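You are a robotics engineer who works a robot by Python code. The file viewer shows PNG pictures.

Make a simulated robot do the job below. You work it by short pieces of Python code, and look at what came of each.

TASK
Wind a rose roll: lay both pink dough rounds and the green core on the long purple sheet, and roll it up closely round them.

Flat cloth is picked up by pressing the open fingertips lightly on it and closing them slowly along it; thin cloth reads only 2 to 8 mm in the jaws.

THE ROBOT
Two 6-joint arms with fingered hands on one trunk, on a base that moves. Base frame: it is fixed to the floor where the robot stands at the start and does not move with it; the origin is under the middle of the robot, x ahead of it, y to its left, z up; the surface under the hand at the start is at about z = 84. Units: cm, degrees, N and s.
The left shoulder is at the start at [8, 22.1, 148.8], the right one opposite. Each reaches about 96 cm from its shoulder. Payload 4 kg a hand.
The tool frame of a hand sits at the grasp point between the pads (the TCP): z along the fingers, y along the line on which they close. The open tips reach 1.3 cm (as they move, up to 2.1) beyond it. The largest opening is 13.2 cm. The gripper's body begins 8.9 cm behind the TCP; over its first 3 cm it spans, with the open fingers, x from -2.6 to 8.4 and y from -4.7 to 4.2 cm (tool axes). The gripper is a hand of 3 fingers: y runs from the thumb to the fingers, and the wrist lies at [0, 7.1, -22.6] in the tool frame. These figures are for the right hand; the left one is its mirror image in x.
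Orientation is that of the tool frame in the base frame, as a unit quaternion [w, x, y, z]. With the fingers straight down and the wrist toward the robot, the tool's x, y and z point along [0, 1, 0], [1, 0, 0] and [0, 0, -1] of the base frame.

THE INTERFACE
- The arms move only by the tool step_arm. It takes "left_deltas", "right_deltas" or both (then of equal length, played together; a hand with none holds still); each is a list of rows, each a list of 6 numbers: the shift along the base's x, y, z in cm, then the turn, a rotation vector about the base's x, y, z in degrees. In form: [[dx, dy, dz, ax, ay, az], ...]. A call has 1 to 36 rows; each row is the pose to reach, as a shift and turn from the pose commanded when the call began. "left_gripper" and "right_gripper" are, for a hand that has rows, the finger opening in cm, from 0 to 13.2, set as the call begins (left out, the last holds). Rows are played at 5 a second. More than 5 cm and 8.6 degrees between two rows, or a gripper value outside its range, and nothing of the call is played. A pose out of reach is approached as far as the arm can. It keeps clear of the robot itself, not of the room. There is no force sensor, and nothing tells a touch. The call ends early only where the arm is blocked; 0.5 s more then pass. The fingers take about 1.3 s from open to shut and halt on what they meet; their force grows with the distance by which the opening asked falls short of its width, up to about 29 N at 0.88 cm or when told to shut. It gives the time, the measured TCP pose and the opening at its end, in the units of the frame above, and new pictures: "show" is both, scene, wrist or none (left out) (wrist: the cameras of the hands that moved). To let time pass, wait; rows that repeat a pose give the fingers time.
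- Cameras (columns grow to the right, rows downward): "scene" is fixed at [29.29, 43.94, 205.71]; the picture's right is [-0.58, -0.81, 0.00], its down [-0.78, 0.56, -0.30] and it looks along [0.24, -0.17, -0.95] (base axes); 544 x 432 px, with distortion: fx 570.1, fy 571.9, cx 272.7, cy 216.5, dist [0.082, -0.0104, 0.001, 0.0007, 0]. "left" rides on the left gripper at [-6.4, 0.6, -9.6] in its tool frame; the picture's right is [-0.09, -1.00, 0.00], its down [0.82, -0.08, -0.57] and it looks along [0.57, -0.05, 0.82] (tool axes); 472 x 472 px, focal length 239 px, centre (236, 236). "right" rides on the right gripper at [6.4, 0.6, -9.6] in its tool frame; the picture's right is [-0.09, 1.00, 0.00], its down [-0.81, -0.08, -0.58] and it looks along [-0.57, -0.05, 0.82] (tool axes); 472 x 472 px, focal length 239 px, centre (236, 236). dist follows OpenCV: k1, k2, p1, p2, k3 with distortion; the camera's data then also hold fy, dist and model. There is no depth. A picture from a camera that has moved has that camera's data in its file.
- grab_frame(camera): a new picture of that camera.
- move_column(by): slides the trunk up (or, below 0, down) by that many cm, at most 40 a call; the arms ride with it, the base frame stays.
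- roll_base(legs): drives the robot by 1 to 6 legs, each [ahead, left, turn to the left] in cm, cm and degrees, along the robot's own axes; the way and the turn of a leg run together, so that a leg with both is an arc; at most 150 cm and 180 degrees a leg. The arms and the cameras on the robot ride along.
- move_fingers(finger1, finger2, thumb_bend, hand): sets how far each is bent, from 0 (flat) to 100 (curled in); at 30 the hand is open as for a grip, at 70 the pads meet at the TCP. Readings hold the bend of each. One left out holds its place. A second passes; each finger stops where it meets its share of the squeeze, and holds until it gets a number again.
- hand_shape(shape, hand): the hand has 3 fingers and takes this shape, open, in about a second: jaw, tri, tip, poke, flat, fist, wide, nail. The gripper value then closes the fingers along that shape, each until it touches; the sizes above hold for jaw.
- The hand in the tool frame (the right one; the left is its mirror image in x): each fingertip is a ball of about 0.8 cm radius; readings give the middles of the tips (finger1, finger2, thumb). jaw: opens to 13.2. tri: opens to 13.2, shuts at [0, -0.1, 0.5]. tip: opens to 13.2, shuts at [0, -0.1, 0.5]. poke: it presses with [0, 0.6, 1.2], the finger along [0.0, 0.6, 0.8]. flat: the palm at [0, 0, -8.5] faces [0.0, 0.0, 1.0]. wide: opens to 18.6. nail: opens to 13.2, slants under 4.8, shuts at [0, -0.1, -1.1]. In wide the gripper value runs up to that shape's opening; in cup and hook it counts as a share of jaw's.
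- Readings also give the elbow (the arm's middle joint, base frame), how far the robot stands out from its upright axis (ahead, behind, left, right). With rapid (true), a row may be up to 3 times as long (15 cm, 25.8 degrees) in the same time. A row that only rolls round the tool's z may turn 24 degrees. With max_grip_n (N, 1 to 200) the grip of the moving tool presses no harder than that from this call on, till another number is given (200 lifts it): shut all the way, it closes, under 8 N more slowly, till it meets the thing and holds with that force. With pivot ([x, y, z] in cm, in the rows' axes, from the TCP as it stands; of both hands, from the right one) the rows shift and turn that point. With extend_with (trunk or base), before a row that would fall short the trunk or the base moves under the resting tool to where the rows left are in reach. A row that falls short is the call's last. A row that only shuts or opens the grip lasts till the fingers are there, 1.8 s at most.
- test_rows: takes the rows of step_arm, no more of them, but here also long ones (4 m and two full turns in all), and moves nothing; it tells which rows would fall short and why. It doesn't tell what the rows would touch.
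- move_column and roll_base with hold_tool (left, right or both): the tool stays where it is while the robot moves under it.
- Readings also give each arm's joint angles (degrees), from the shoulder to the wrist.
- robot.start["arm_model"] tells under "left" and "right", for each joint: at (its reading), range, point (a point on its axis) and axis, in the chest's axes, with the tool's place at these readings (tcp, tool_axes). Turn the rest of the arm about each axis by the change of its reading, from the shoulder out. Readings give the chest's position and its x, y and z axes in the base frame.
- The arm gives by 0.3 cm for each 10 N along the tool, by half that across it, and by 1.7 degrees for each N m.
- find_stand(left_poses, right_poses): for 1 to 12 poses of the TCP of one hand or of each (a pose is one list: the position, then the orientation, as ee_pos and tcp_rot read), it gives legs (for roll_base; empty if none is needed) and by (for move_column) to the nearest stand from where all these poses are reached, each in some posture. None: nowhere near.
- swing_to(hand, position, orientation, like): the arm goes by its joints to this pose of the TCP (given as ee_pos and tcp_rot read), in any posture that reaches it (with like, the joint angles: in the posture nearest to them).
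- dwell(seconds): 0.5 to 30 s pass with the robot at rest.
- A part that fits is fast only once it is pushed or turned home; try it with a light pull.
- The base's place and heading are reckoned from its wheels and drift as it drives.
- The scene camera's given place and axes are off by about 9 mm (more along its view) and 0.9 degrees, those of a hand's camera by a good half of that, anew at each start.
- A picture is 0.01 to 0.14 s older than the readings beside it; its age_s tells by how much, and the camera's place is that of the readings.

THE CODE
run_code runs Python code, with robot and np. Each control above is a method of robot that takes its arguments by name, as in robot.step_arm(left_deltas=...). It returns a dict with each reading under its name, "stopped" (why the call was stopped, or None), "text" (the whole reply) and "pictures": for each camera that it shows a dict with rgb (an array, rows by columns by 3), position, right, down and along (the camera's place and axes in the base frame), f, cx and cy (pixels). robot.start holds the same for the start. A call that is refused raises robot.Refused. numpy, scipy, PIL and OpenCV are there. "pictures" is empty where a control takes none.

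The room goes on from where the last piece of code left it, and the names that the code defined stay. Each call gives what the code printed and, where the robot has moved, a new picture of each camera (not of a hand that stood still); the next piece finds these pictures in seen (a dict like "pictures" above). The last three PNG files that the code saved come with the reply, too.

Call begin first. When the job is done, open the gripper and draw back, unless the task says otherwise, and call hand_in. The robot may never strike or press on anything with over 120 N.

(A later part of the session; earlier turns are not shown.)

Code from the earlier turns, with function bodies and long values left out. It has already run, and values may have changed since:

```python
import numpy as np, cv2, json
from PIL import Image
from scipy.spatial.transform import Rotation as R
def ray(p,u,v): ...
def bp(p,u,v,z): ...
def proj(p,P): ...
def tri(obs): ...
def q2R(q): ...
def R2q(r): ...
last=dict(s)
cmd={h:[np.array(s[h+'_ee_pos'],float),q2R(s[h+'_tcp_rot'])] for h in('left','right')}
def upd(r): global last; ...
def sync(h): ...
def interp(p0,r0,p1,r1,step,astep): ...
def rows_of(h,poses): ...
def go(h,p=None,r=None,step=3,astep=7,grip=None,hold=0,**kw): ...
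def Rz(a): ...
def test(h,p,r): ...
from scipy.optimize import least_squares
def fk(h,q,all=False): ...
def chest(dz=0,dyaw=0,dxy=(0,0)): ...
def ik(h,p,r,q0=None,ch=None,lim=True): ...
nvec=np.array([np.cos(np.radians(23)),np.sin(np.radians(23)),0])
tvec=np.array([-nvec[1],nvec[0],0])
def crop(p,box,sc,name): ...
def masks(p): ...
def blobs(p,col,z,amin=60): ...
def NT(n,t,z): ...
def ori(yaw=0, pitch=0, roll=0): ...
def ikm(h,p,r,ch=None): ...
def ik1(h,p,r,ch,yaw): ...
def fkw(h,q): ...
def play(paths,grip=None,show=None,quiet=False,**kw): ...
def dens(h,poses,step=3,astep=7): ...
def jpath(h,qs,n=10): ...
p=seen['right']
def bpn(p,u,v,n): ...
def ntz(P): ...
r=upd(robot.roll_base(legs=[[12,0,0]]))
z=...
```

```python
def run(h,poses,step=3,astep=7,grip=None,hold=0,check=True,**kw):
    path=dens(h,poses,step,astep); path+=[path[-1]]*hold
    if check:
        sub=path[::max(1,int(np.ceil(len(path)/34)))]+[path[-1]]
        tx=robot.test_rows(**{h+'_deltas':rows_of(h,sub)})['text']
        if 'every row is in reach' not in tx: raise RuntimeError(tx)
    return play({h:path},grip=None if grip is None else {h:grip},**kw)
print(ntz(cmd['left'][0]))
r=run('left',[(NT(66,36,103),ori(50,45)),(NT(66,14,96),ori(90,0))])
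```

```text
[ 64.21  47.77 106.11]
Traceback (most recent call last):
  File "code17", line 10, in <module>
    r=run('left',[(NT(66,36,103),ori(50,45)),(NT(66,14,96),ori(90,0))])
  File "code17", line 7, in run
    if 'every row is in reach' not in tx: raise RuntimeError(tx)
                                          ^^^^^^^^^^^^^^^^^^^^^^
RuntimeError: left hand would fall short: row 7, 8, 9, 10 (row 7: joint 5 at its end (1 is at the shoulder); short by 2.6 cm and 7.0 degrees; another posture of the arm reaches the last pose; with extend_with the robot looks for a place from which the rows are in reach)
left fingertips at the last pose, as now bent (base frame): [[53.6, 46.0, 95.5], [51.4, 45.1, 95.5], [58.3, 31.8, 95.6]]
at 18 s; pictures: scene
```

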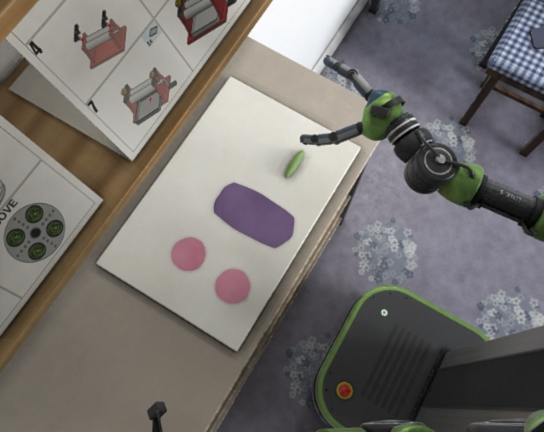

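```python
def jplan(h,qs,n=14,verbose=True):
    pp=jpath(h,qs,n)
    lo=[]
    for p,r_ in pp:
        pts=p+r_.apply(np.array([[0,8.3,1.3],[0,-8.3,1.3],[0,0,2],[0,7.1,-22.6],[(-1 if h=='left' else 1)*8,0,-9]]))
        lo.append(np.r_[pts[:,2].min(),pts[:,2].max(),(pts@nvec).max()])
    lo=np.array(lo)
    if verbose: print('min z %.1f max z %.1f max n %.1f'%(lo[:,0].min(),lo[:,1].max(),lo[:,2].max()), 't range',min(p@tvec for p,_ in pp),max(p@tvec for p,_ in pp))
    return pp
sol=ikm('left',NT(66,14,97),ori(110,0)); print(sol,last['left_joint angles'])
pp=jplan('left',[sol[0]])
```

```text
[array([ -1.46,   9.71,   0.  ,  98.4 ,  36.67, -90.81, 118.17]), array([  -1.47,    9.72,    0.  ,   98.38, -143.33,   90.81,  -61.82])] [31.8, 2.4, 0.0, 117.7, 1.1, -106.4, -3.7]
min z 95.0 max z 125.0 max n 74.2 t range 13.996251630150363 46.41606542531151
at 18 s; pictures: none, as the robot has not moved
```

```python
pp[-1]=(NT(66,14,97),ori(110,0))
r=run('left',pp,step=4,astep=8)
crop(seen['left'] if False else robot.grab_frame(camera='left')['pictures']['left'],(0,0,472,472),2,'c.png')
```

```text
left t 21.7 ntz [66.06 13.79 96.89] err [ 0.14 -0.17 -0.11] aerr [ 0.15 -0.06 -0.18] gap 13.18
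at 22 s; pictures: scene, left, c.png
```

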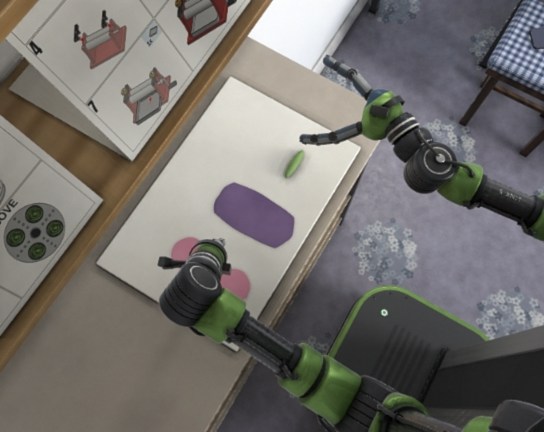

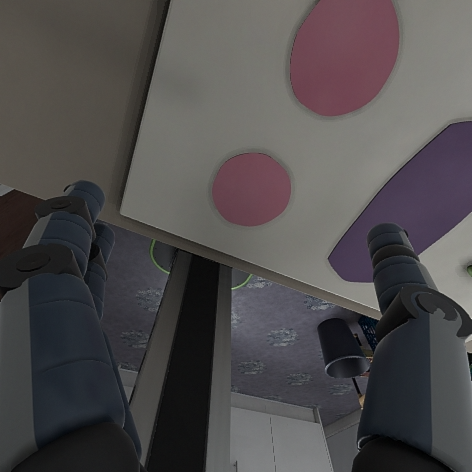

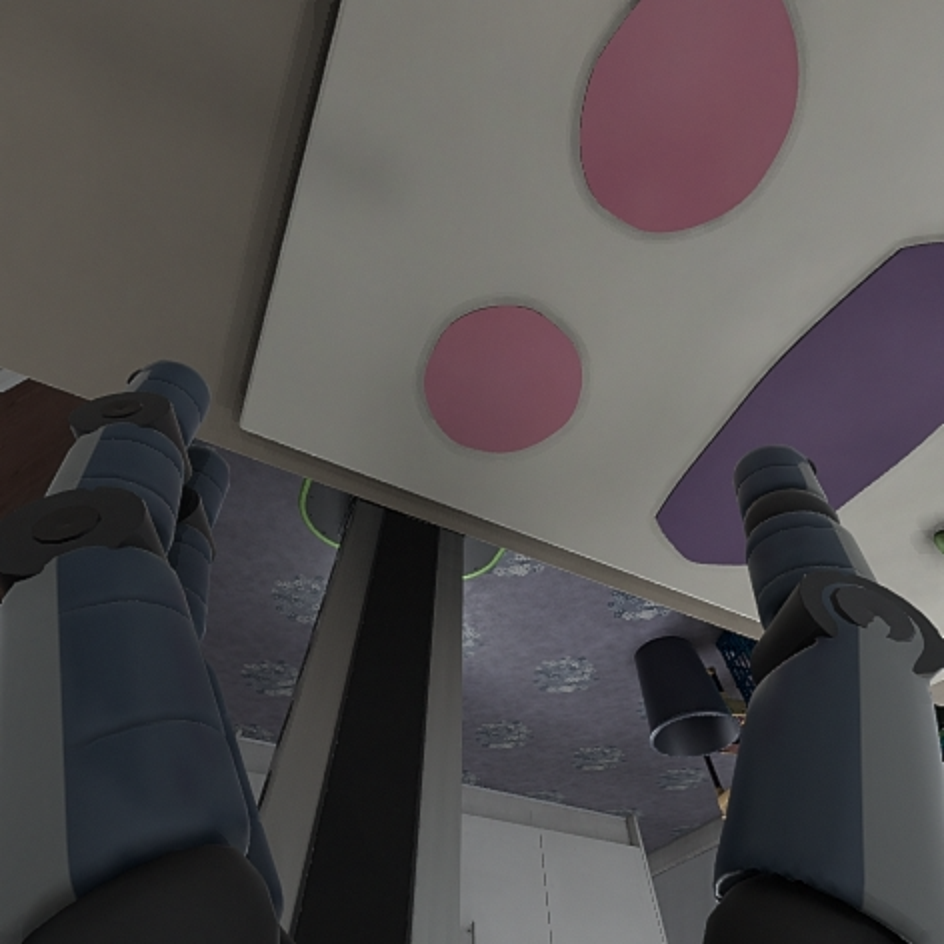

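```python
def snap(h):
    r=robot.grab_frame(camera=h); p=dict(r['pictures'][h])
    if h!='scene':
        src=r if h+'_ee_pos' in r else last
        p['tp']=np.array(src[h+'_ee_pos']); p['tr']=q2R(src[h+'_tcp_rot'])
    return p
V=[snap('left')]
for P,o in[(NT(66,14,90),ori(110,0)),(NT(72,12,99),ori(75,0)),(NT(70,6,99),ori(150,0)),(NT(66,2,99),ori(180,0)*R.from_euler('y',-15,degrees=True))][:3]:
    run('left',[(P,o)],hold=2); V.append(snap('left'))
Image.fromarray(np.vstack([np.hstack([V[0]['rgb'],V[1]['rgb']]),np.hstack([V[2]['rgb'],V[3]['rgb']])])).save('c.png')
print(last['left_joint angles'])
```

```text
left t 23.4 ntz [66.22 13.9  89.79] err [ 0.24 -0.01 -0.21] aerr [ 0.11  0.04 -0.18] gap 13.18
left t 25.9 ntz [72.05 11.94 99.04] err [ 0.07 -0.04  0.04] aerr [ 0.   -0.    0.02] gap 13.18
left t 28.5 ntz [69.89  5.82 98.99] err [-0.03 -0.2  -0.01] aerr [ 0.16 -0.01 -0.22] gap 13.18
[-15.8, 12.5, 0.0, 98.4, 9.2, -71.8, 166.2]
at 29 s; pictures: scene, left, c.png
```

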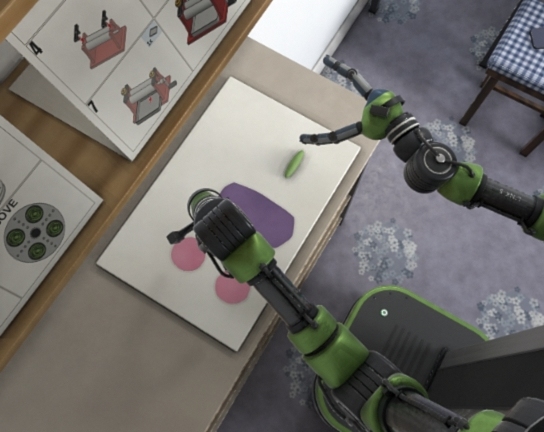

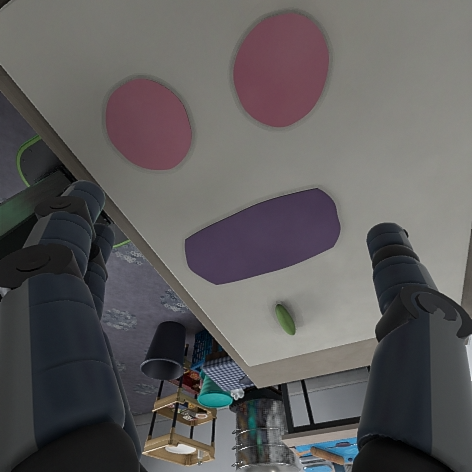

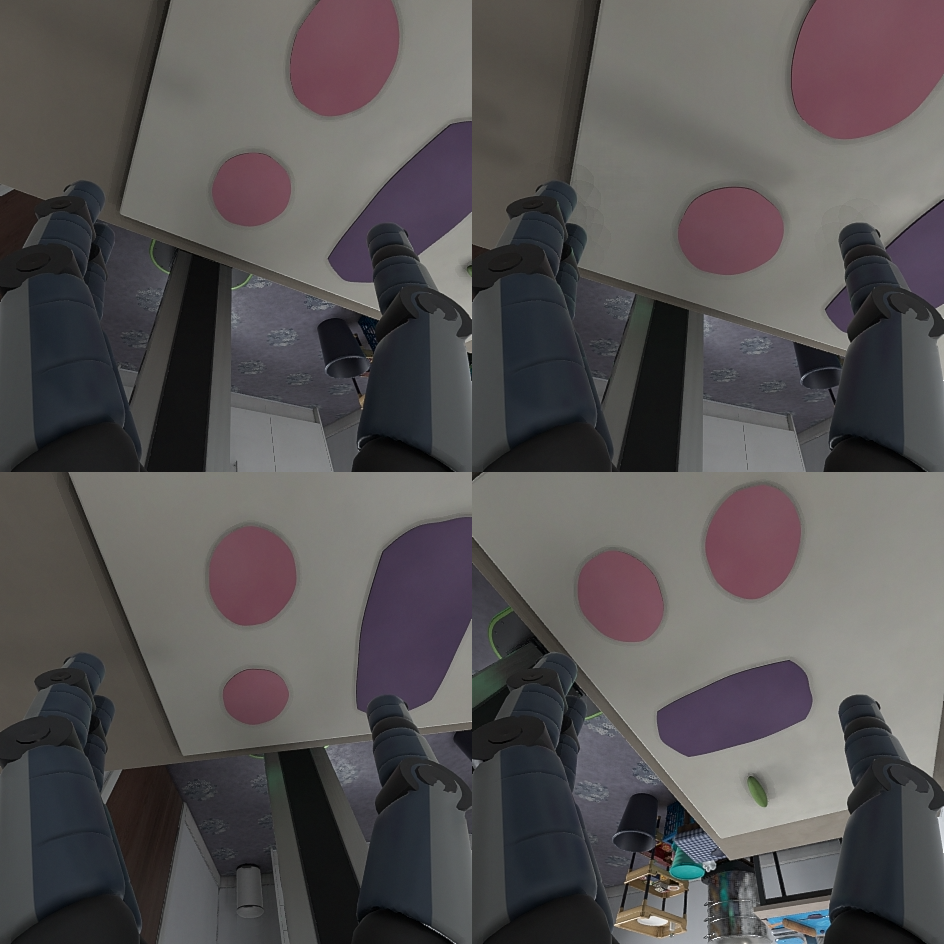

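```python
for P,o in[(NT(68,8,99),ori(140,0,-30)),(NT(64,8,97),ori(110,-30,-15)),(NT(66,8,96),ori(100,25,-20)),(NT(72,10,93),ori(90,0,25))]:
    try:
        run('left',[(P,o)],hold=2); V.append(snap('left'))
    except RuntimeError as e: print(str(e)[:200])
ims=[v['rgb'] for v in V[4:]]; ims+=[np.zeros_like(ims[0])]*(4-len(ims))
Image.fromarray(np.vstack([np.hstack(ims[:2]),np.hstack(ims[2:4])])).save('c.png')
```

```text
left t 30.0 ntz [68.17  7.99 99.03] err [0.16 0.06 0.03] aerr [ 0.18  0.02 -0.17] gap 13.18
left t 32.0 ntz [64.14  8.02 96.81] err [ 0.12  0.08 -0.19] aerr [ 0.   -0.09 -0.05] gap 13.18
left t 34.3 ntz [66.24  8.05 95.98] err [ 0.2   0.14 -0.02] aerr [0.27 0.03 0.15] gap 13.18
left t 36.6 ntz [72.19 10.02 93.15] err [0.17 0.09 0.15] aerr [-0.19 -0.17 -0.03] gap 13.18
at 37 s; pictures: scene, left, c.png
```

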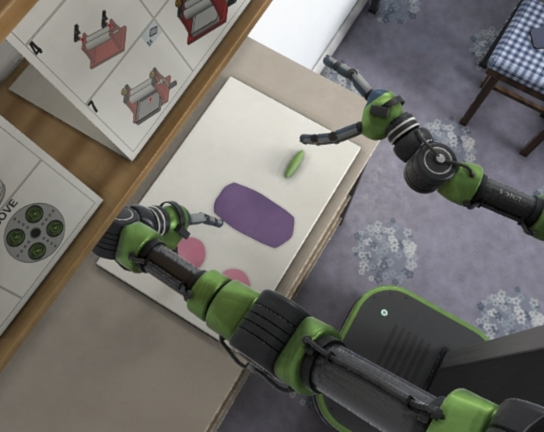

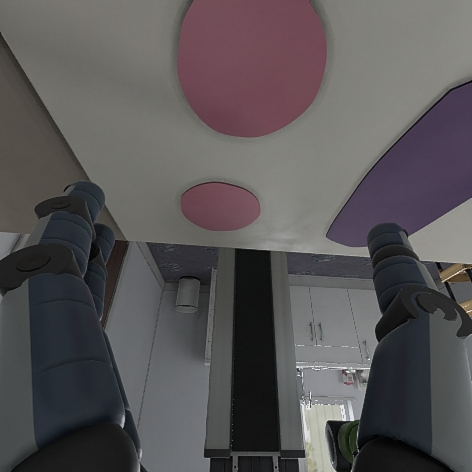

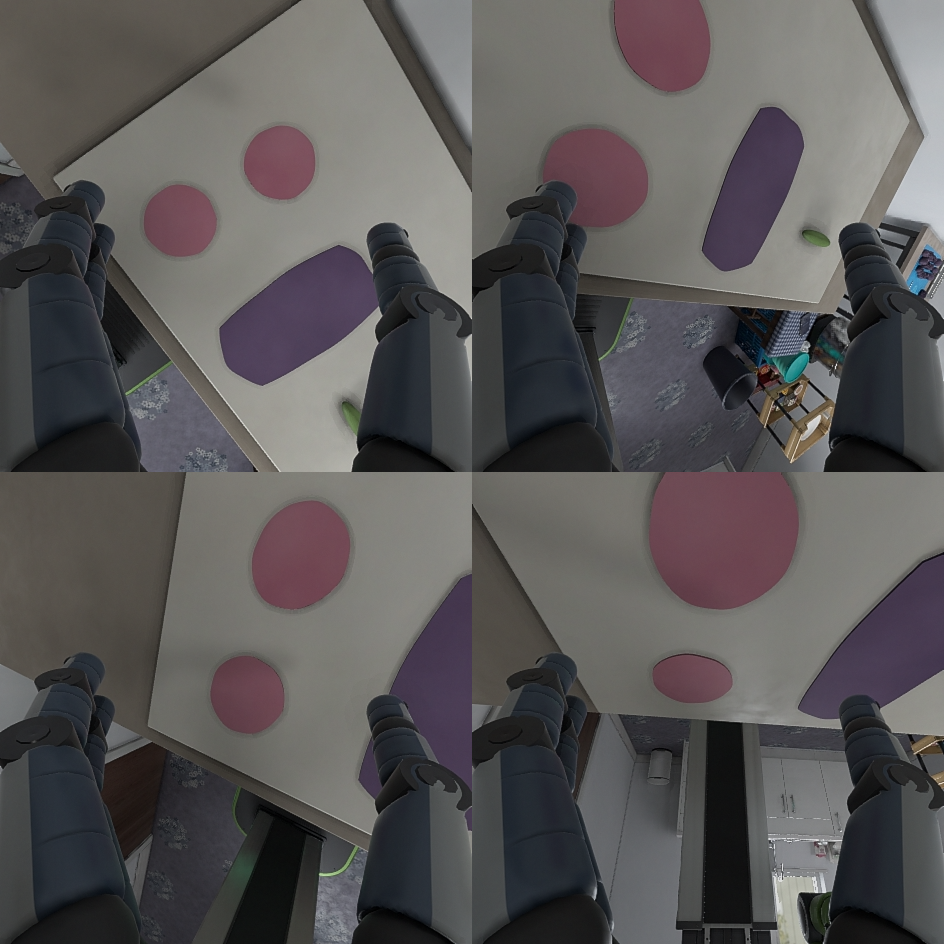

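```python
from scipy import ndimage as ndi
fm=np.zeros((472,472),np.uint8)
cv2.fillPoly(fm,[np.array([[0,240],[30,195],[75,174],[110,185],[122,240],[112,330],[150,471],[0,471]]),np.array([[360,222],[405,215],[440,280],[471,290],[471,471],[345,471]])],1)
def contour_pts(p,col,fmask=fm):
    m=masks(p)[col].astype(np.uint8); m=cv2.morphologyEx(m,cv2.MORPH_OPEN,np.ones((3,3),np.uint8))
    cs,_=cv2.findContours(m,cv2.RETR_EXTERNAL,cv2.CHAIN_APPROX_NONE); out=[]
    for c in cs:
        if cv2.contourArea(c)<800: continue
        c=c[:,0]; ok=(c.min(1)>3)&(c.max(1)<468)&(fmask[c[:,1],c[:,0]]==0)
        if ok.sum()>20: out.append(c[ok][::3].astype(float))
    return out
def corr(p,x):
    # x: 3 shifts (cm) + 3 turns (deg) in camera axes
    A=np.array([p['right'],p['down'],p['along']]).T
    A2=A@R.from_rotvec(np.radians(x[3:6])).as_matrix()
    q=dict(p); q['position']=np.array(p['position'])+A@x[:3]; q['right'],q['down'],q['along']=A2.T
    return q
def bpv(p,uv,z):
    uv=np.atleast_2d(np.array(uv,float))
    d=np.array(p['along'])+((uv[:,:1]-p['cx'])/p['f'])*np.array(p['right'])+((uv[:,1:]-p['cy'])/p['f'])*np.array(p['down'])
    o=np.array(p['position']); return o+d*((z-o[2])/d[:,2:])
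cent=dict(A=np.array([63.2,14.2]),B=np.array([75.2,13.5]),S=np.array([67.5,-1.6]))
obs=[]
for i,p in enumerate(V):
    for col in('pink','purple'):
        for c in contour_pts(p,col):
            P=ntz(bpv(p,c,84))[:,:2]
            k='S' if col=='purple' else min('AB',key=lambda k:np.linalg.norm(P.mean(0)-cent[k]))
            if np.linalg.norm(P.mean(0)-cent[k])<8: obs.append((i,k,c)); 
NH=dict(A=5,B=5,S=14)
def fitres(x,ret=False):
    res=[];sh={}
    for k in cent:
        Ps=[ntz(bpv(corr(V[i],x),c,x[6]))[:,:2] for i,kk,c in obs if kk==k]; P=np.vstack(Ps)-cent[k]
        sc=np.array([1,1]) if k!='S' else np.array([.55,1])
        Q=P*sc; th=np.arctan2(Q[:,1],Q[:,0]); rr=np.hypot(*Q.T)
        M=np.column_stack([np.ones_like(th)]+[f(m*th) for m in range(1,NH[k]+1) for f in(np.cos,np.sin)])
        co=np.linalg.lstsq(M,rr,rcond=None)[0]; res.append((M@co-rr)/co[0]*(3.5 if k!='S' else 4.8)); sh[k]=P+cent[k]
    res=np.concatenate(res)
    if ret: return res,sh
    return np.r_[res/0.05/4,x[:3]/0.4,x[3:6]/0.5]
o=least_squares(fitres,np.r_[np.zeros(6),84],loss='soft_l1'); XL=o.x
print(XL, fitres(XL,1)[0].std(), fitres(np.r_[np.zeros(6),84],1)[0].std(), np.sqrt(np.diag(np.linalg.inv(o.jac.T@o.jac))))
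sh=fitres(XL,1)[1]
for k,P in sh.items(): print(k,P.min(0),P.max(0),(P.min(0)+P.max(0))/2)
import matplotlib; matplotlib.use('Agg'); import matplotlib.pyplot as plt
plt.figure(figsize=(9,8))
for k,P in sh.items(): plt.plot(-P[:,1],P[:,0],'.',ms=2)
plt.axis('equal');plt.grid();plt.xlabel('-t');plt.savefig('c.png',dpi=90);plt.close()
```

```text
[-0.33 -0.62 -0.22 -0.6   0.19  0.75 85.49] 0.1728942364081344 0.9921831936677028 [0.03 0.04 0.03 0.08 0.07 0.06 0.02]
A [59.91  7.76] [67.7  15.33] [63.8  11.54]
B [72.03  6.47] [79.62 14.02] [75.83 10.25]
S [58.34 -9.56] [77.28  0.52] [67.81 -4.52]
Traceback (most recent call last):
  File "code22", line 47, in <module>
    import matplotlib; matplotlib.use('Agg'); import matplotlib.pyplot as plt
    ^^^^^^^^^^^^^^^^^
ModuleNotFoundError: No module named 'matplotlib'
at 37 s; pictures: none, as the robot has not moved
```

```python
def plotnt(sets,name='c.png',n0=54,n1=84,t0=-14,t1=20,sc=26):
    im=np.full((int((n1-n0)*sc),int((t1-t0)*sc),3),255,np.uint8)
    for n in range(int(n0),int(n1)+1,2):
        cv2.line(im,(0,int((n1-n)*sc)),(2000,int((n1-n)*sc)),(220,220,220)); cv2.putText(im,str(n),(2,int((n1-n)*sc)),0,.4,(0,0,0))
    for t in range(int(t0),int(t1)+1,2):
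        cv2.line(im,(int((t1-t)*sc),0),(int((t1-t)*sc),2000),(220,220,220)); cv2.putText(im,str(t),(int((t1-t)*sc),12),0,.4,(0,0,0))
    cols=[(255,0,0),(0,160,0),(0,0,255),(0,0,0),(255,140,0),(0,200,200),(200,0,200),(130,130,0),(120,120,120)]
    for i,P in sets:
        for n,t in P[:,:2]: cv2.circle(im,(int((t1-t)*sc),int((n1-n)*sc)),1,cols[i%9],-1)
    Image.fromarray(im).save(name)
plotnt([(i,ntz(bpv(corr(V[i],XL),c,XL[6]))) for i,k,c in obs])
for p in V:
    A=np.array([p['right'],p['down'],p['along']]).T
    print(p['tr'].inv().apply(p['position']-p['tp']),p['tr'].inv().apply(A.T).ravel(),p['age_s'])
```

```text
[-6.22  0.76 -9.61] [-0.1  -1.   -0.    0.82 -0.08 -0.57  0.57 -0.06  0.82] 0.114
[-6.15  0.76 -9.71] [-0.09 -1.   -0.    0.81 -0.08 -0.57  0.57 -0.05  0.82] 0.12
[-6.5   0.72 -9.55] [-0.09 -1.    0.    0.82 -0.08 -0.57  0.57 -0.05  0.82] 0.112
[-6.53  0.62 -9.58] [-0.1  -1.   -0.    0.81 -0.08 -0.57  0.57 -0.06  0.82] 0.104
[-6.37  0.81 -9.68] [-0.09 -1.   -0.    0.81 -0.07 -0.58  0.57 -0.05  0.82] 0.11
[-6.34  0.89 -9.79] [-0.09 -1.   -0.    0.81 -0.08 -0.58  0.57 -0.06  0.82] 0.117
[-6.29  0.73 -9.63] [-0.09 -1.   -0.    0.82 -0.07 -0.57  0.57 -0.05  0.82] 0.108
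[-6.2   0.69 -9.49] [-0.09 -1.    0.    0.81 -0.08 -0.58  0.57 -0.05  0.82] 0.116
at 37 s; pictures: c.png
```

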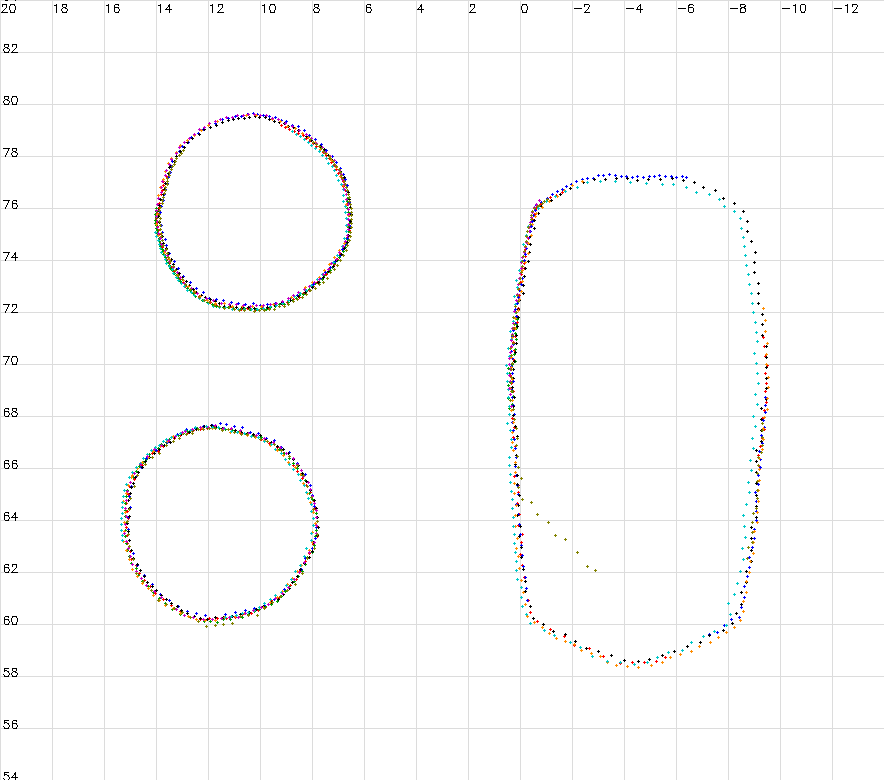

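```python
run('left',[(NT(68,14,95),ori(90,0))])
def setgap(h,g,rows=3,**kw):
    return play({h:[tuple(cmd[h])]*rows},grip={h:g},quiet=True,**kw)
TAB={}
ims=[]
for shp in('jaw','tip','nail'):
    upd(robot.hand_shape(shape=shp,hand='left')); TAB[shp]=[]
    for g in(8,6,5,4,3,2,1,0):
        r=setgap('left',g,4); TAB[shp].append((g,r['left_finger_gap'],r['left_fingertips']))
        print(shp,g,r['left_finger_gap'],r['left_fingertips'],r['left_bend'])
        if g in(3,0): ims.append(snap('left')['rgb'])
Image.fromarray(np.vstack([np.hstack(ims[0::2]),np.hstack(ims[1::2])])).save('c.png')
```

```text
left t 37.9 ntz [68.21 13.95 94.96] err [ 0.22  0.03 -0.04] aerr [-0.   -0.    0.07] gap 13.18
jaw 8 8.12 [[-1.24, 4.74, 0.48], [1.23, 4.81, 0.44], [-0.02, -4.89, 0.44]] [46.0, 46.0, 45.0]
jaw 6 5.96 [[-1.18, 3.81, 0.47], [1.19, 3.83, 0.54], [0.0, -3.94, 0.38]] [52.0, 52.0, 52.0]
jaw 5 4.94 [[-1.2, 3.3, 0.54], [1.17, 3.33, 0.49], [0.0, -3.41, 0.32]] [55.0, 55.0, 55.0]
jaw 4 4.08 [[-1.25, 2.75, 0.51], [1.2, 2.77, 0.49], [0.04, -2.87, 0.42]] [58.0, 58.0, 58.0]
jaw 3 2.96 [[-1.2, 2.36, 0.53], [1.15, 2.39, 0.45], [-0.01, -2.37, 0.37]] [61.0, 61.0, 61.0]
jaw 2 2.03 [[-1.18, 1.84, 0.58], [1.24, 1.73, 0.52], [0.01, -1.87, 0.43]] [64.0, 64.0, 64.0]
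jaw 1 1.01 [[-1.24, 1.23, 0.48], [1.21, 1.12, 0.5], [-0.02, -1.36, 0.41]] [67.0, 67.0, 67.0]
jaw 0 0.0 [[-1.18, 0.03, 0.33], [1.23, 0.06, 0.27], [0.04, 0.0, -0.03]] [73.0, 73.0, 74.0]
tip 8 8.11 [[-1.23, 4.87, 0.6], [1.22, 4.88, 0.6], [0.05, -4.78, 0.56]] [46.0, 46.0, 45.0]
tip 6 5.99 [[-1.18, 3.79, 0.48], [1.2, 3.81, 0.43], [0.0, -3.91, 0.37]] [52.0, 52.0, 52.0]
tip 5 4.97 [[-1.26, 3.29, 0.47], [1.24, 3.29, 0.47], [-0.04, -3.29, 0.36]] [55.0, 55.0, 55.0]
tip 4 4.07 [[-1.19, 2.83, 0.53], [1.11, 2.73, 0.56], [-0.06, -2.86, 0.37]] [58.0, 58.0, 58.0]
tip 3 3.03 [[-1.19, 2.19, 0.57], [1.21, 2.27, 0.45], [-0.01, -2.44, 0.44]] [61.0, 61.0, 61.0]
tip 2 1.96 [[-1.17, 1.75, 0.53], [1.27, 1.84, 0.47], [0.03, -1.86, 0.34]] [64.0, 64.0, 64.0]
tip 1 1.05 [[-1.22, 1.35, 0.5], [1.18, 1.32, 0.53], [-0.05, -1.43, 0.45]] [67.0, 67.0, 67.0]
tip 0 0.0 [[-1.15, -0.08, 0.24], [1.18, 0.03, 0.3], [-0.02, -0.02, -0.01]] [73.0, 73.0, 76.0]
nail 8 8.12 [[-1.19, 4.81, 0.5], [1.09, 4.72, 0.51], [0.01, -4.85, 0.44]] [46.0, 46.0, 45.0]
nail 6 6.06 [[-1.17, 3.65, -0.18], [1.27, 3.71, -0.27], [-0.03, -3.86, -0.27]] [54.0, 54.0, 48.0]
nail 5 4.95 [[-1.19, 3.31, -1.04], [1.19, 3.25, -0.98], [-0.01, -3.34, -1.13]] [58.0, 58.0, 48.0]
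nail 4 3.9 [[-1.23, 2.87, -0.95], [1.17, 2.82, -1.05], [0.02, -2.89, -1.25]] [62.0, 62.0, 48.0]
nail 3 3.04 [[-1.25, 2.35, -1.09], [1.18, 2.31, -1.09], [-0.03, -2.43, -1.22]] [66.0, 66.0, 48.0]
nail 2 1.93 [[-1.15, 1.78, -1.17], [1.18, 1.73, -1.1], [0.0, -1.89, -1.21]] [70.0, 70.0, 49.0]
nail 1 1.02 [[-1.17, 1.24, -1.09], [1.19, 1.33, -1.11], [-0.05, -1.45, -1.19]] [72.0, 72.0, 53.0]
nail 0 0.0 [[-1.21, 0.14, -1.3], [1.17, 0.09, -1.32], [-0.02, -0.06, -1.71]] [78.0, 78.0, 63.0]
at 77 s; pictures: scene, left, c.png
```

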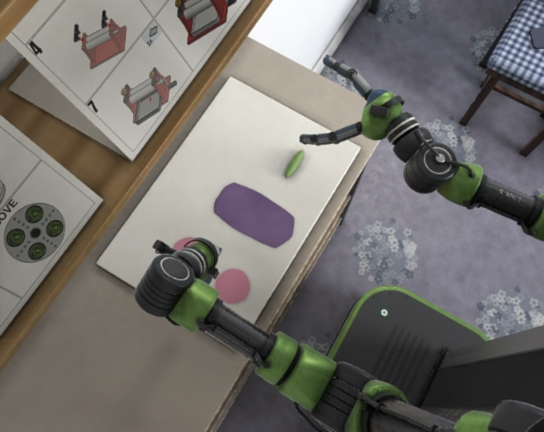

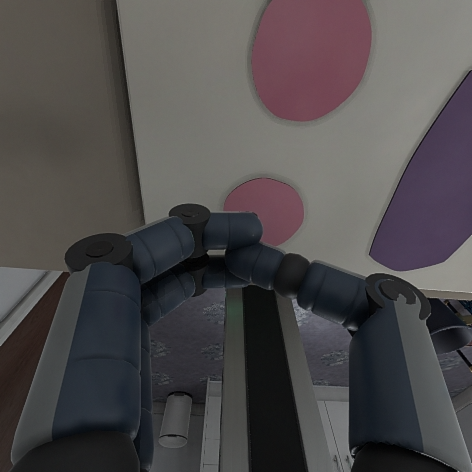

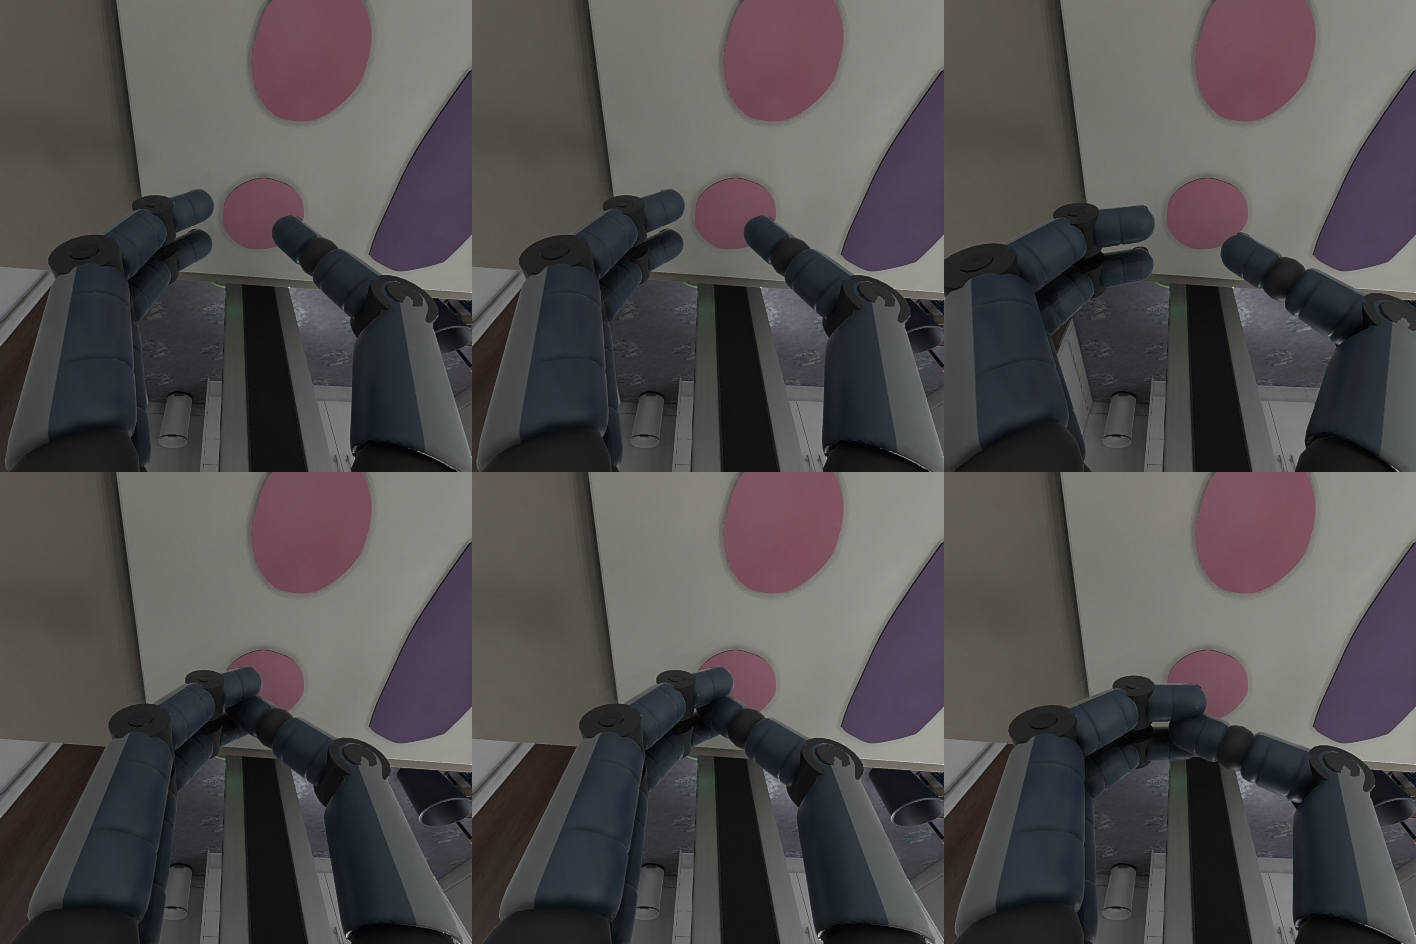

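```python
upd(robot.hand_shape(shape='jaw',hand='left'))
setgap('left',2.5,4)
run('left',[(NT(69.8,18,88.5),ori(90,0))],hold=2)
def probe(h,z_list,stop=0.22):
    P=cmd[h][0].copy(); e0=None
    for z in z_list:
        P[2]=z; r=go(h,P.copy(),hold=2,quiet=True)
        e=r[h+'_ee_pos'][2]-z; ft=np.array(r[h+'_fingertips'])
        if e0 is None: e0=e
        print('z %.2f meas %.2f e %.2f'%(z,r[h+'_ee_pos'][2],e),'tipz',ft[:,2],'tipy',ft[:,1],'aerr',np.degrees((q2R(r[h+'_tcp_rot'])*cmd[h][1].inv()).as_rotvec()))
        if e-e0>stop or (ft[:2,2].mean()<0.25): break
probe('left',np.arange(87.6,85.0,-0.2))
```

```text
left t 83.5 ntz [69.99 18.1  88.43] err [ 0.13  0.17 -0.07] aerr [-0.02  0.11  0.07] gap 2.64
z 87.60 meas 87.47 e -0.13 tipz [0.49 0.51 0.48] tipy [ 2.03  2.02 -2.23] aerr [-0.05  0.22 -0.04]
z 87.40 meas 87.36 e -0.04 tipz [0.49 0.51 0.48] tipy [ 2.03  2.02 -2.23] aerr [-0.02  0.11 -0.04]
z 87.20 meas 87.11 e -0.09 tipz [0.49 0.51 0.48] tipy [ 2.03  2.02 -2.23] aerr [-0.02  0.11 -0.04]
z 87.00 meas 86.92 e -0.08 tipz [0.49 0.51 0.48] tipy [ 2.03  2.02 -2.23] aerr [-0.02  0.11 -0.04]
z 86.80 meas 86.79 e -0.01 tipz [0.49 0.51 0.48] tipy [ 2.03  2.02 -2.23] aerr [-0.02  0.11 -0.04]
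z 86.60 meas 86.81 e 0.21 tipz [0.49 0.51 0.43] tipy [ 2.03  2.02 -2.11] aerr [-0.25  0.07  0.07]
at 88 s; pictures: scene, left
```

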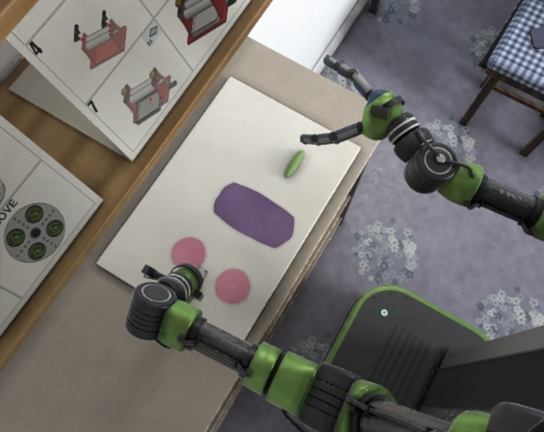

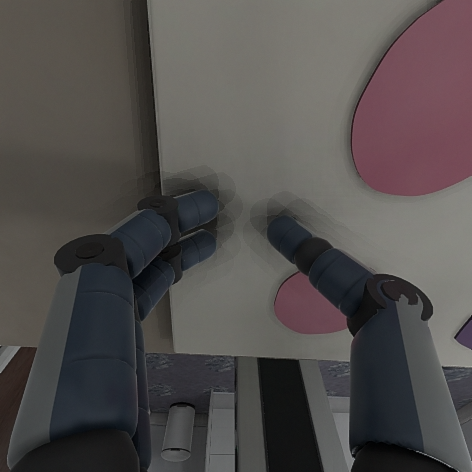

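```python
ZB=85.5
run('left',[(NT(68,16,96),ori(90,0))])
for P,y in[(NT(64,11.5,96),-165),(NT(62,11.5,87),-170),(NT(78,10.3,87),-170),(NT(60,-4.4,87),-180),(NT(78,-4.4,87),-180)]:
    print(ntz(P),y,[np.round(q).astype(int).tolist() for q in ikm('left',P,ori(y))])
print(last['left_joint angles'])
```

```text
left t 88.9 ntz [68.02 15.94 96.03] err [ 0.04 -0.05  0.03] aerr [ 0.14 -0.09 -0.04] gap 2.61
[64.  11.5 96. ] -165 [[-18, 3, 0, 106, -21, -74, -147], [-18, 3, 0, 106, 159, 74, 33]]
[62.  11.5 87. ] -170 [[-18, -2, 0, 95, -21, -59, -146], [-18, -2, 0, 95, 159, 59, 34]]
[78.  10.3 87. ] -170 [[-14, 24, 0, 61, -20, -50, -148], [-14, 24, 0, 61, 160, 50, 32]]
[60.  -4.4 87. ] -180 [[-38, 6, 0, 86, -27, -62, -135], [-38, 6, 0, 86, 153, 62, 45]]
[78.  -4.4 87. ] -180 [[-27, 35, 0, 43, -25, -44, -140], [-27, 35, 0, 43, 155, 44, 40]]
[1.6, 15.2, 0.0, 89.8, 41.0, -102.2, 98.8]
at 89 s; pictures: scene, left
```

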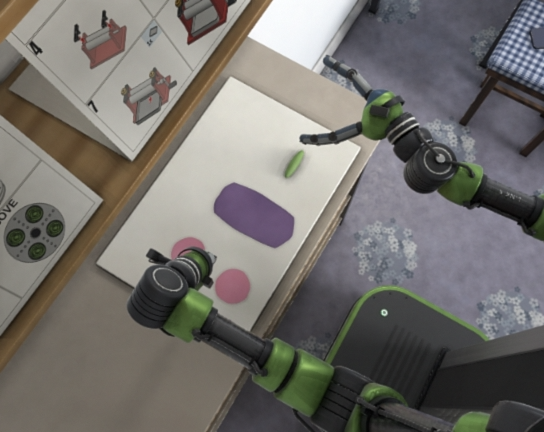

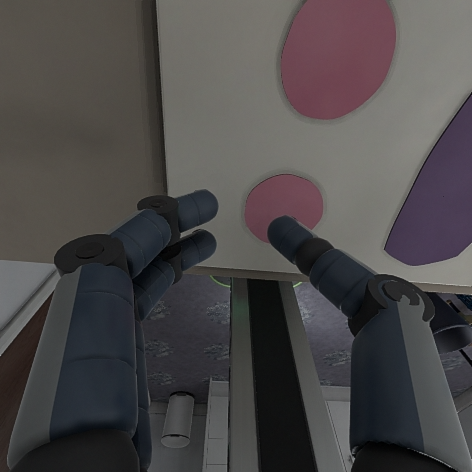

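```python
tgt=(NT(64,11.5,96),ori(-180))
q1=ikm('left',*tgt)[0]; print(q1)
pp=jplan('left',[q1],n=36); pp[-1]=tgt
print([np.round(ntz(p)).tolist() for p,_ in pp[::4]])
if min(p[2] for p,_ in pp)>91:
    r=run('left',pp,step=4.5,astep=8.5)
    print(last['left_joint angles'])
```

```text
[ -15.34    1.4     0.    106.86  -10.59  -69.77 -164.13]
min z 93.7 max z 118.9 max n 83.8 t range 1.6480996636643301 15.960595944223497
[[69.0, 16.0, 96.0], [74.0, 15.0, 97.0], [77.0, 13.0, 99.0], [78.0, 9.0, 101.0], [76.0, 5.0, 103.0], [73.0, 2.0, 102.0], [69.0, 2.0, 100.0], [66.0, 4.0, 98.0], [64.0, 8.0, 96.0]]
Traceback (most recent call last):
  File "code27", line 7, in <module>
    r=run('left',pp,step=4.5,astep=8.5)
  File "code17", line 7, in run
    if 'every row is in reach' not in tx: raise RuntimeError(tx)
                                          ^^^^^^^^^^^^^^^^^^^^^^
RuntimeError: left hand would fall short: row 13, 14, 15, 16, 17, 18, 19 (row 13: joint 6 at its end (1 is at the shoulder); short by 0.7 cm and 99.0 degrees; another posture of the arm reaches the last pose; with extend_with the robot looks for a place from which the rows are in reach)
left fingertips at the last pose, as now bent (base frame): [[52.1, 35.9, 95.5], [53.1, 33.8, 95.5], [56.5, 36.5, 95.6]]
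at 89 s; pictures: scene
```

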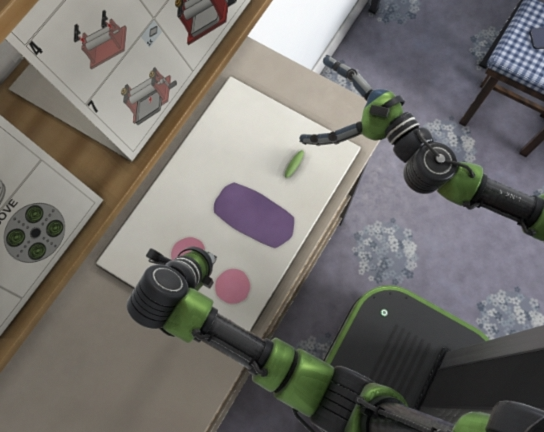

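```python
for i in range(0,36,12):
    r=run('left',pp[i:i+12],step=4.5,astep=8.5)
print(last['left_joint angles'])
```

```text
left t 91.8 ntz [ 77.75  10.11 100.67] err [ 0.1  -0.02 -0.16] aerr [ 0.13  0.08 -0.14] gap 2.62
left t 94.8 ntz [ 70.3    1.71 100.82] err [ 0.17  0.14 -0.17] aerr [ 0.11 -0.13 -0.13] gap 2.62
left t 97.6 ntz [64.05 11.46 96.03] err [ 0.06 -0.01  0.03] aerr [ 0.1  -0.06  0.1 ] gap 2.62
[-15.9, 1.0, 0.0, 107.7, -11.2, -70.0, -163.6]
at 98 s; pictures: scene, left
```

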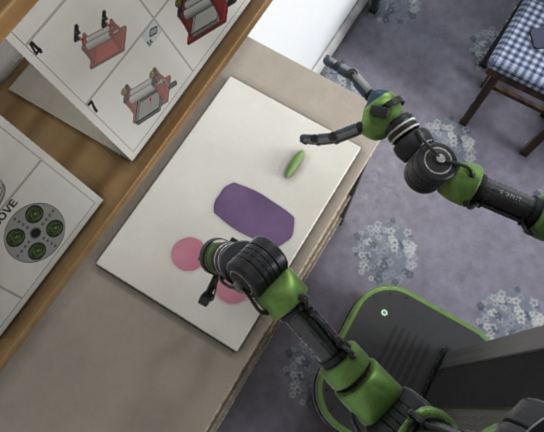

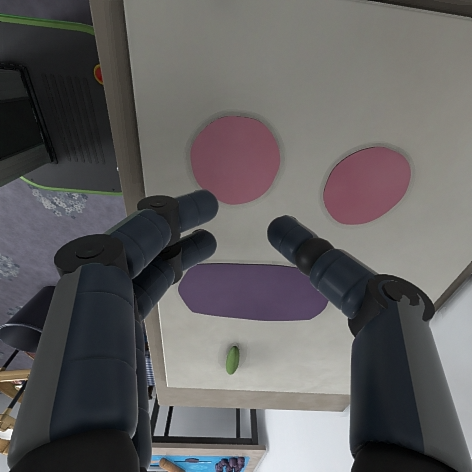

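```python
def L(p=None): return corr(p if p is not None else snap('left'),XL)
p=L()
for c in contour_pts(p,'pink',np.zeros_like(fm)):
    P=ntz(bpv(p,c,85.5)); print(P.min(0),P.max(0))
run('left',[(NT(64.8,11.5,88.2),ori(-180))],hold=2)
probe('left',[87.6,87.4,87.3,87.2,87.1,87.0,86.9,86.8],stop=0.11)
```

```text
[72.13  6.86 85.5 ] [79.59 14.25 85.5 ]
[60.26  8.16 85.5 ] [67.6  15.52 85.5 ]
left t 98.7 ntz [64.87 11.53 88.24] err [0.05 0.05 0.04] aerr [ 0.1  -0.06  0.26] gap 2.62
z 87.60 meas 87.59 e -0.01 tipz [0.43 0.52 0.35] tipy [ 2.12  2.06 -2.21] aerr [ 0.1  -0.06  0.26]
z 87.40 meas 87.39 e -0.01 tipz [0.43 0.52 0.35] tipy [ 2.12  2.06 -2.21] aerr [ 0.1  -0.06  0.26]
z 87.30 meas 87.22 e -0.08 tipz [0.43 0.52 0.35] tipy [ 2.12  2.06 -2.21] aerr [ 0.1  -0.06  0.26]
z 87.20 meas 87.13 e -0.07 tipz [0.43 0.52 0.35] tipy [ 2.12  2.06 -2.21] aerr [ 0.1  -0.06  0.26]
z 87.10 meas 87.02 e -0.08 tipz [0.43 0.52 0.35] tipy [ 2.12  2.06 -2.21] aerr [ 0.1  -0.06  0.26]
z 87.00 meas 86.96 e -0.04 tipz [0.43 0.52 0.35] tipy [ 2.12  2.06 -2.21] aerr [ 0.1  -0.06  0.26]
z 86.90 meas 86.95 e 0.05 tipz [0.43 0.52 0.35] tipy [ 2.12  2.06 -2.21] aerr [ 0.1  -0.06  0.26]
z 86.80 meas 86.92 e 0.12 tipz [0.47 0.49 0.36] tipy [ 2.09  2.02 -2.14] aerr [-0.    0.    0.26]
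at 105 s; pictures: scene, left
```

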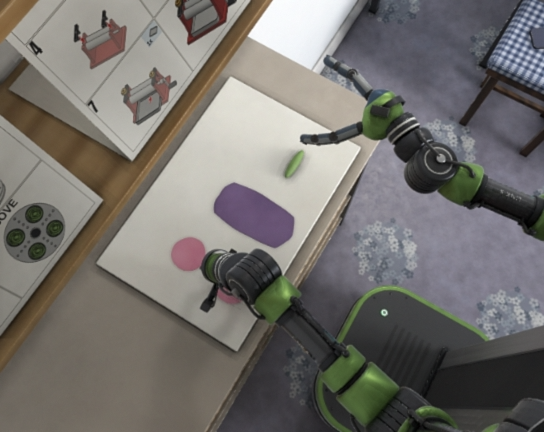

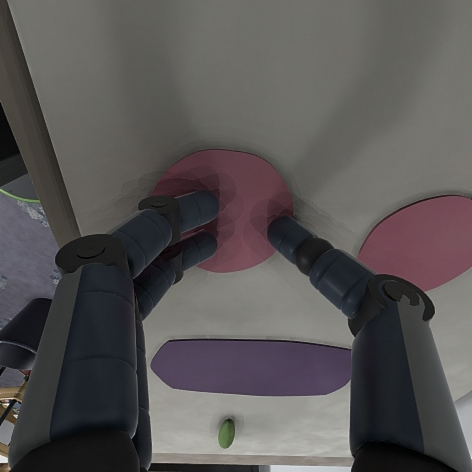

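```python
def zoom(p,box=(136,120,336,300),sc=2.4):
    im=Image.fromarray(p['rgb']).crop(box); a=np.array(im.resize((int(im.width*sc),int(im.height*sc)),Image.BICUBIC)).astype(float)
    return np.clip(255*(a/255)**0.75*1.15,0,255).astype(np.uint8)
def sheet(ims,cols=3,name='c.png'):
    h=max(i.shape[0] for i in ims);w=max(i.shape[1] for i in ims); rows=(len(ims)+cols-1)//cols
    out=np.zeros((rows*h,cols*w,3),np.uint8)
    for k,i in enumerate(ims): out[k//cols*h:k//cols*h+i.shape[0],k%cols*w:k%cols*w+i.shape[1]]=i
    Image.fromarray(out).save(name)
def st(h):
    r=last; print(h,'ntz',ntz(r[h+'_ee_pos']),'cmd',ntz(cmd[h][0]),'gap',r[h+'_finger_gap'],r[h+'_fingertips'])
ims=[]
go('left',NT(64.8,11.5,86.85),quiet=True)
ims.append(zoom(snap('left')))
for g in(2.2,1.8,1.4):
    setgap('left',g,3,max_grip_n=6); st('left'); ims.append(zoom(snap('left')))
sheet(ims,2)
```

```text
left ntz [64.91 11.42 87.01] cmd [64.8  11.5  86.85] gap 2.23 [[-1.18, 1.81, 0.55], [1.19, 1.78, 0.55], [-0.1, -2.0, 0.42]]
left ntz [64.93 11.43 87.01] cmd [64.8  11.5  86.85] gap 1.68 [[-1.21, 1.67, 0.49], [1.23, 1.67, 0.44], [0.07, -1.74, 0.39]]
left ntz [64.91 11.42 87.01] cmd [64.8  11.5  86.85] gap 1.29 [[-1.22, 1.42, 0.47], [1.14, 1.48, 0.47], [0.06, -1.52, 0.44]]
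at 110 s; pictures: scene, left, c.png
```

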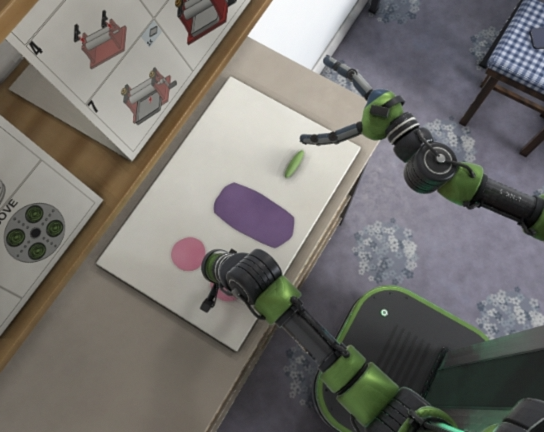

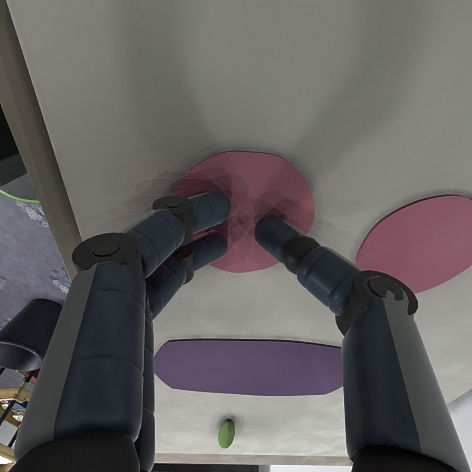

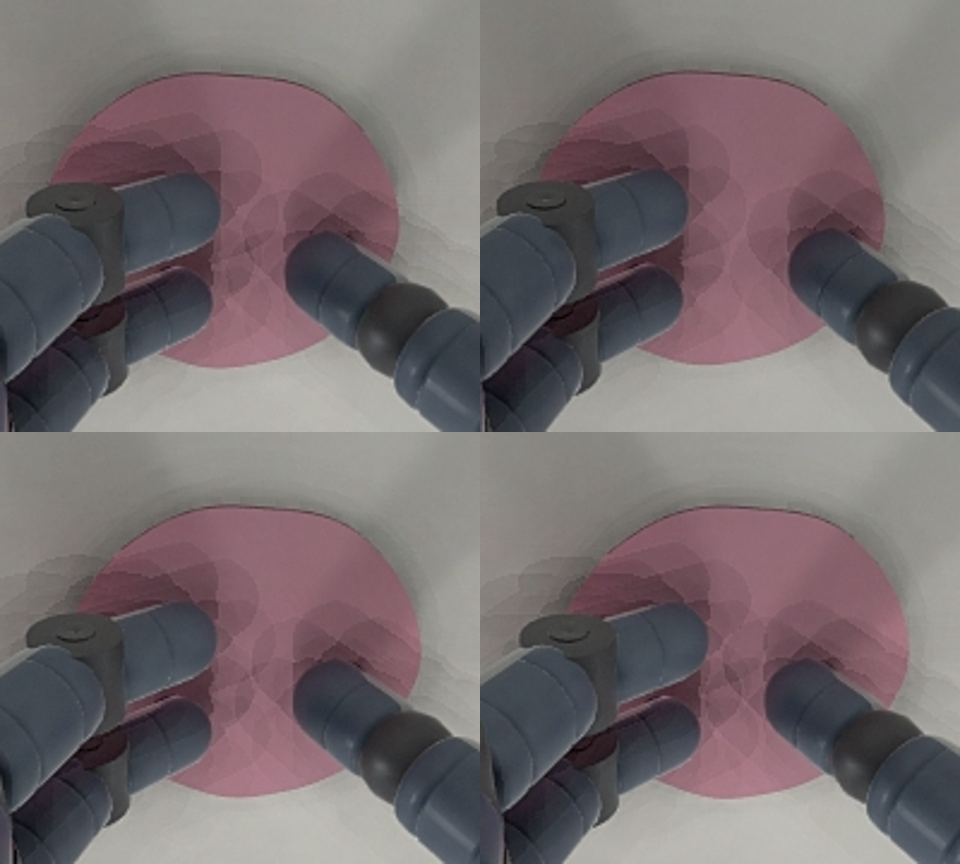

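```python
go('left',NT(64.8,11.5,88.5),hold=1,quiet=True)
setgap('left',3.6,4,max_grip_n=12)
go('left',NT(64.8,11.5,94),hold=2,quiet=True)
def outline(p,col,z,fmask=None,show=True):
    out=[]
    for c in contour_pts(p,col,np.zeros_like(fm) if fmask is None else fmask):
        P=ntz(bpv(p,c,z)); out.append(P)
        if show: print(col,'min',P.min(0)[:2],'max',P.max(0)[:2],'mid',(P.min(0)+P.max(0))[:2]/2)
    return out
p=L(); outline(p,'pink',85.6)
# sign of pitch
for pt in(-2,2): print(pt, ori(-180,pt).apply([[0,2.6,.5],[0,-2.7,.4]])[:,2])
```

```text
pink min [71.98  6.63] max [79.42 14.06] mid [75.7  10.35]
pink min [61.25  7.95] max [68.61 15.34] mid [64.93 11.65]
-2 [-0.59 -0.31]
2 [-0.41 -0.49]
at 114 s; pictures: scene, left
```

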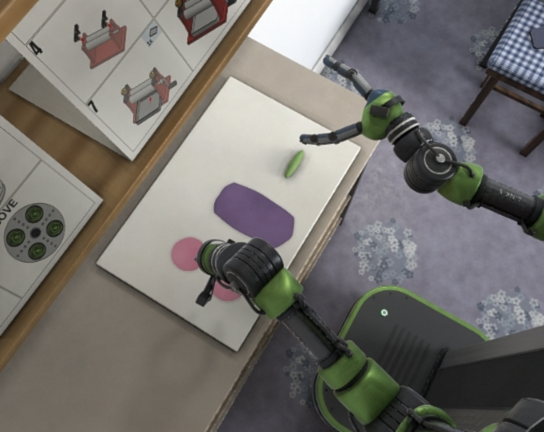

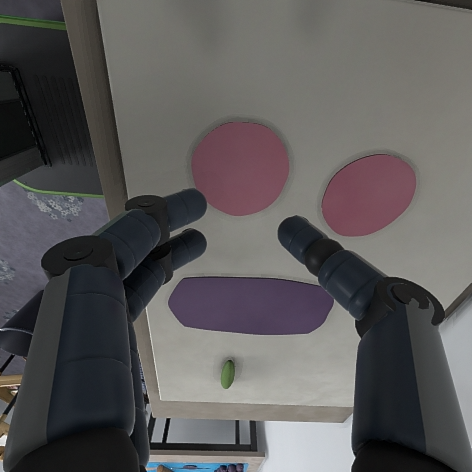

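```python
run('left',[(NT(65.0,11.6,88),ori(-180,2))],hold=2)
probe('left',[87.3,87.1,87.0,86.9,86.8],stop=0.3)
ims=[zoom(snap('left'))]
for g in(3.2,2.8,2.4):
    setgap('left',g,3,max_grip_n=12); st('left'); ims.append(zoom(snap('left')))
sheet(ims,2)
```

```text
left t 114.7 ntz [65.12 11.61 87.9 ] err [ 0.11  0.05 -0.1 ] aerr [ 0.01 -0.1  -0.32] gap 3.53
z 87.30 meas 87.23 e -0.07 tipz [0.51 0.52 0.44] tipy [ 2.57  2.56 -2.76] aerr [ 0.01 -0.1  -0.32]
z 87.10 meas 87.17 e 0.07 tipz [0.51 0.52 0.44] tipy [ 2.57  2.56 -2.76] aerr [ 0.17 -0.07 -0.26]
z 87.00 meas 87.00 e 0.00 tipz [0.51 0.52 0.42] tipy [ 2.57  2.56 -2.57] aerr [ 0.2  -0.22 -0.25]
z 86.90 meas 86.98 e 0.08 tipz [0.51 0.52 0.32] tipy [ 2.57  2.56 -2.71] aerr [ 0.2  -0.22 -0.25]
z 86.80 meas 86.95 e 0.15 tipz [0.51 0.52 0.32] tipy [ 2.57  2.56 -2.71] aerr [ 0.14 -0.32 -0.25]
left ntz [65.33 11.52 86.98] cmd [65.  11.6 86.8] gap 3.12 [[-1.21, 2.39, 0.48], [1.13, 2.36, 0.56], [-0.03, -2.41, 0.36]]
left ntz [65.24 11.55 87.  ] cmd [65.  11.6 86.8] gap 2.96 [[-1.18, 2.26, 0.46], [1.18, 2.16, 0.46], [-0.07, -2.3, 0.43]]
left ntz [65.22 11.55 87.02] cmd [65.  11.6 86.8] gap 2.44 [[-1.19, 2.05, 0.53], [1.16, 2.03, 0.52], [0.05, -2.03, 0.4]]
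at 122 s; pictures: scene, left, c.png
```

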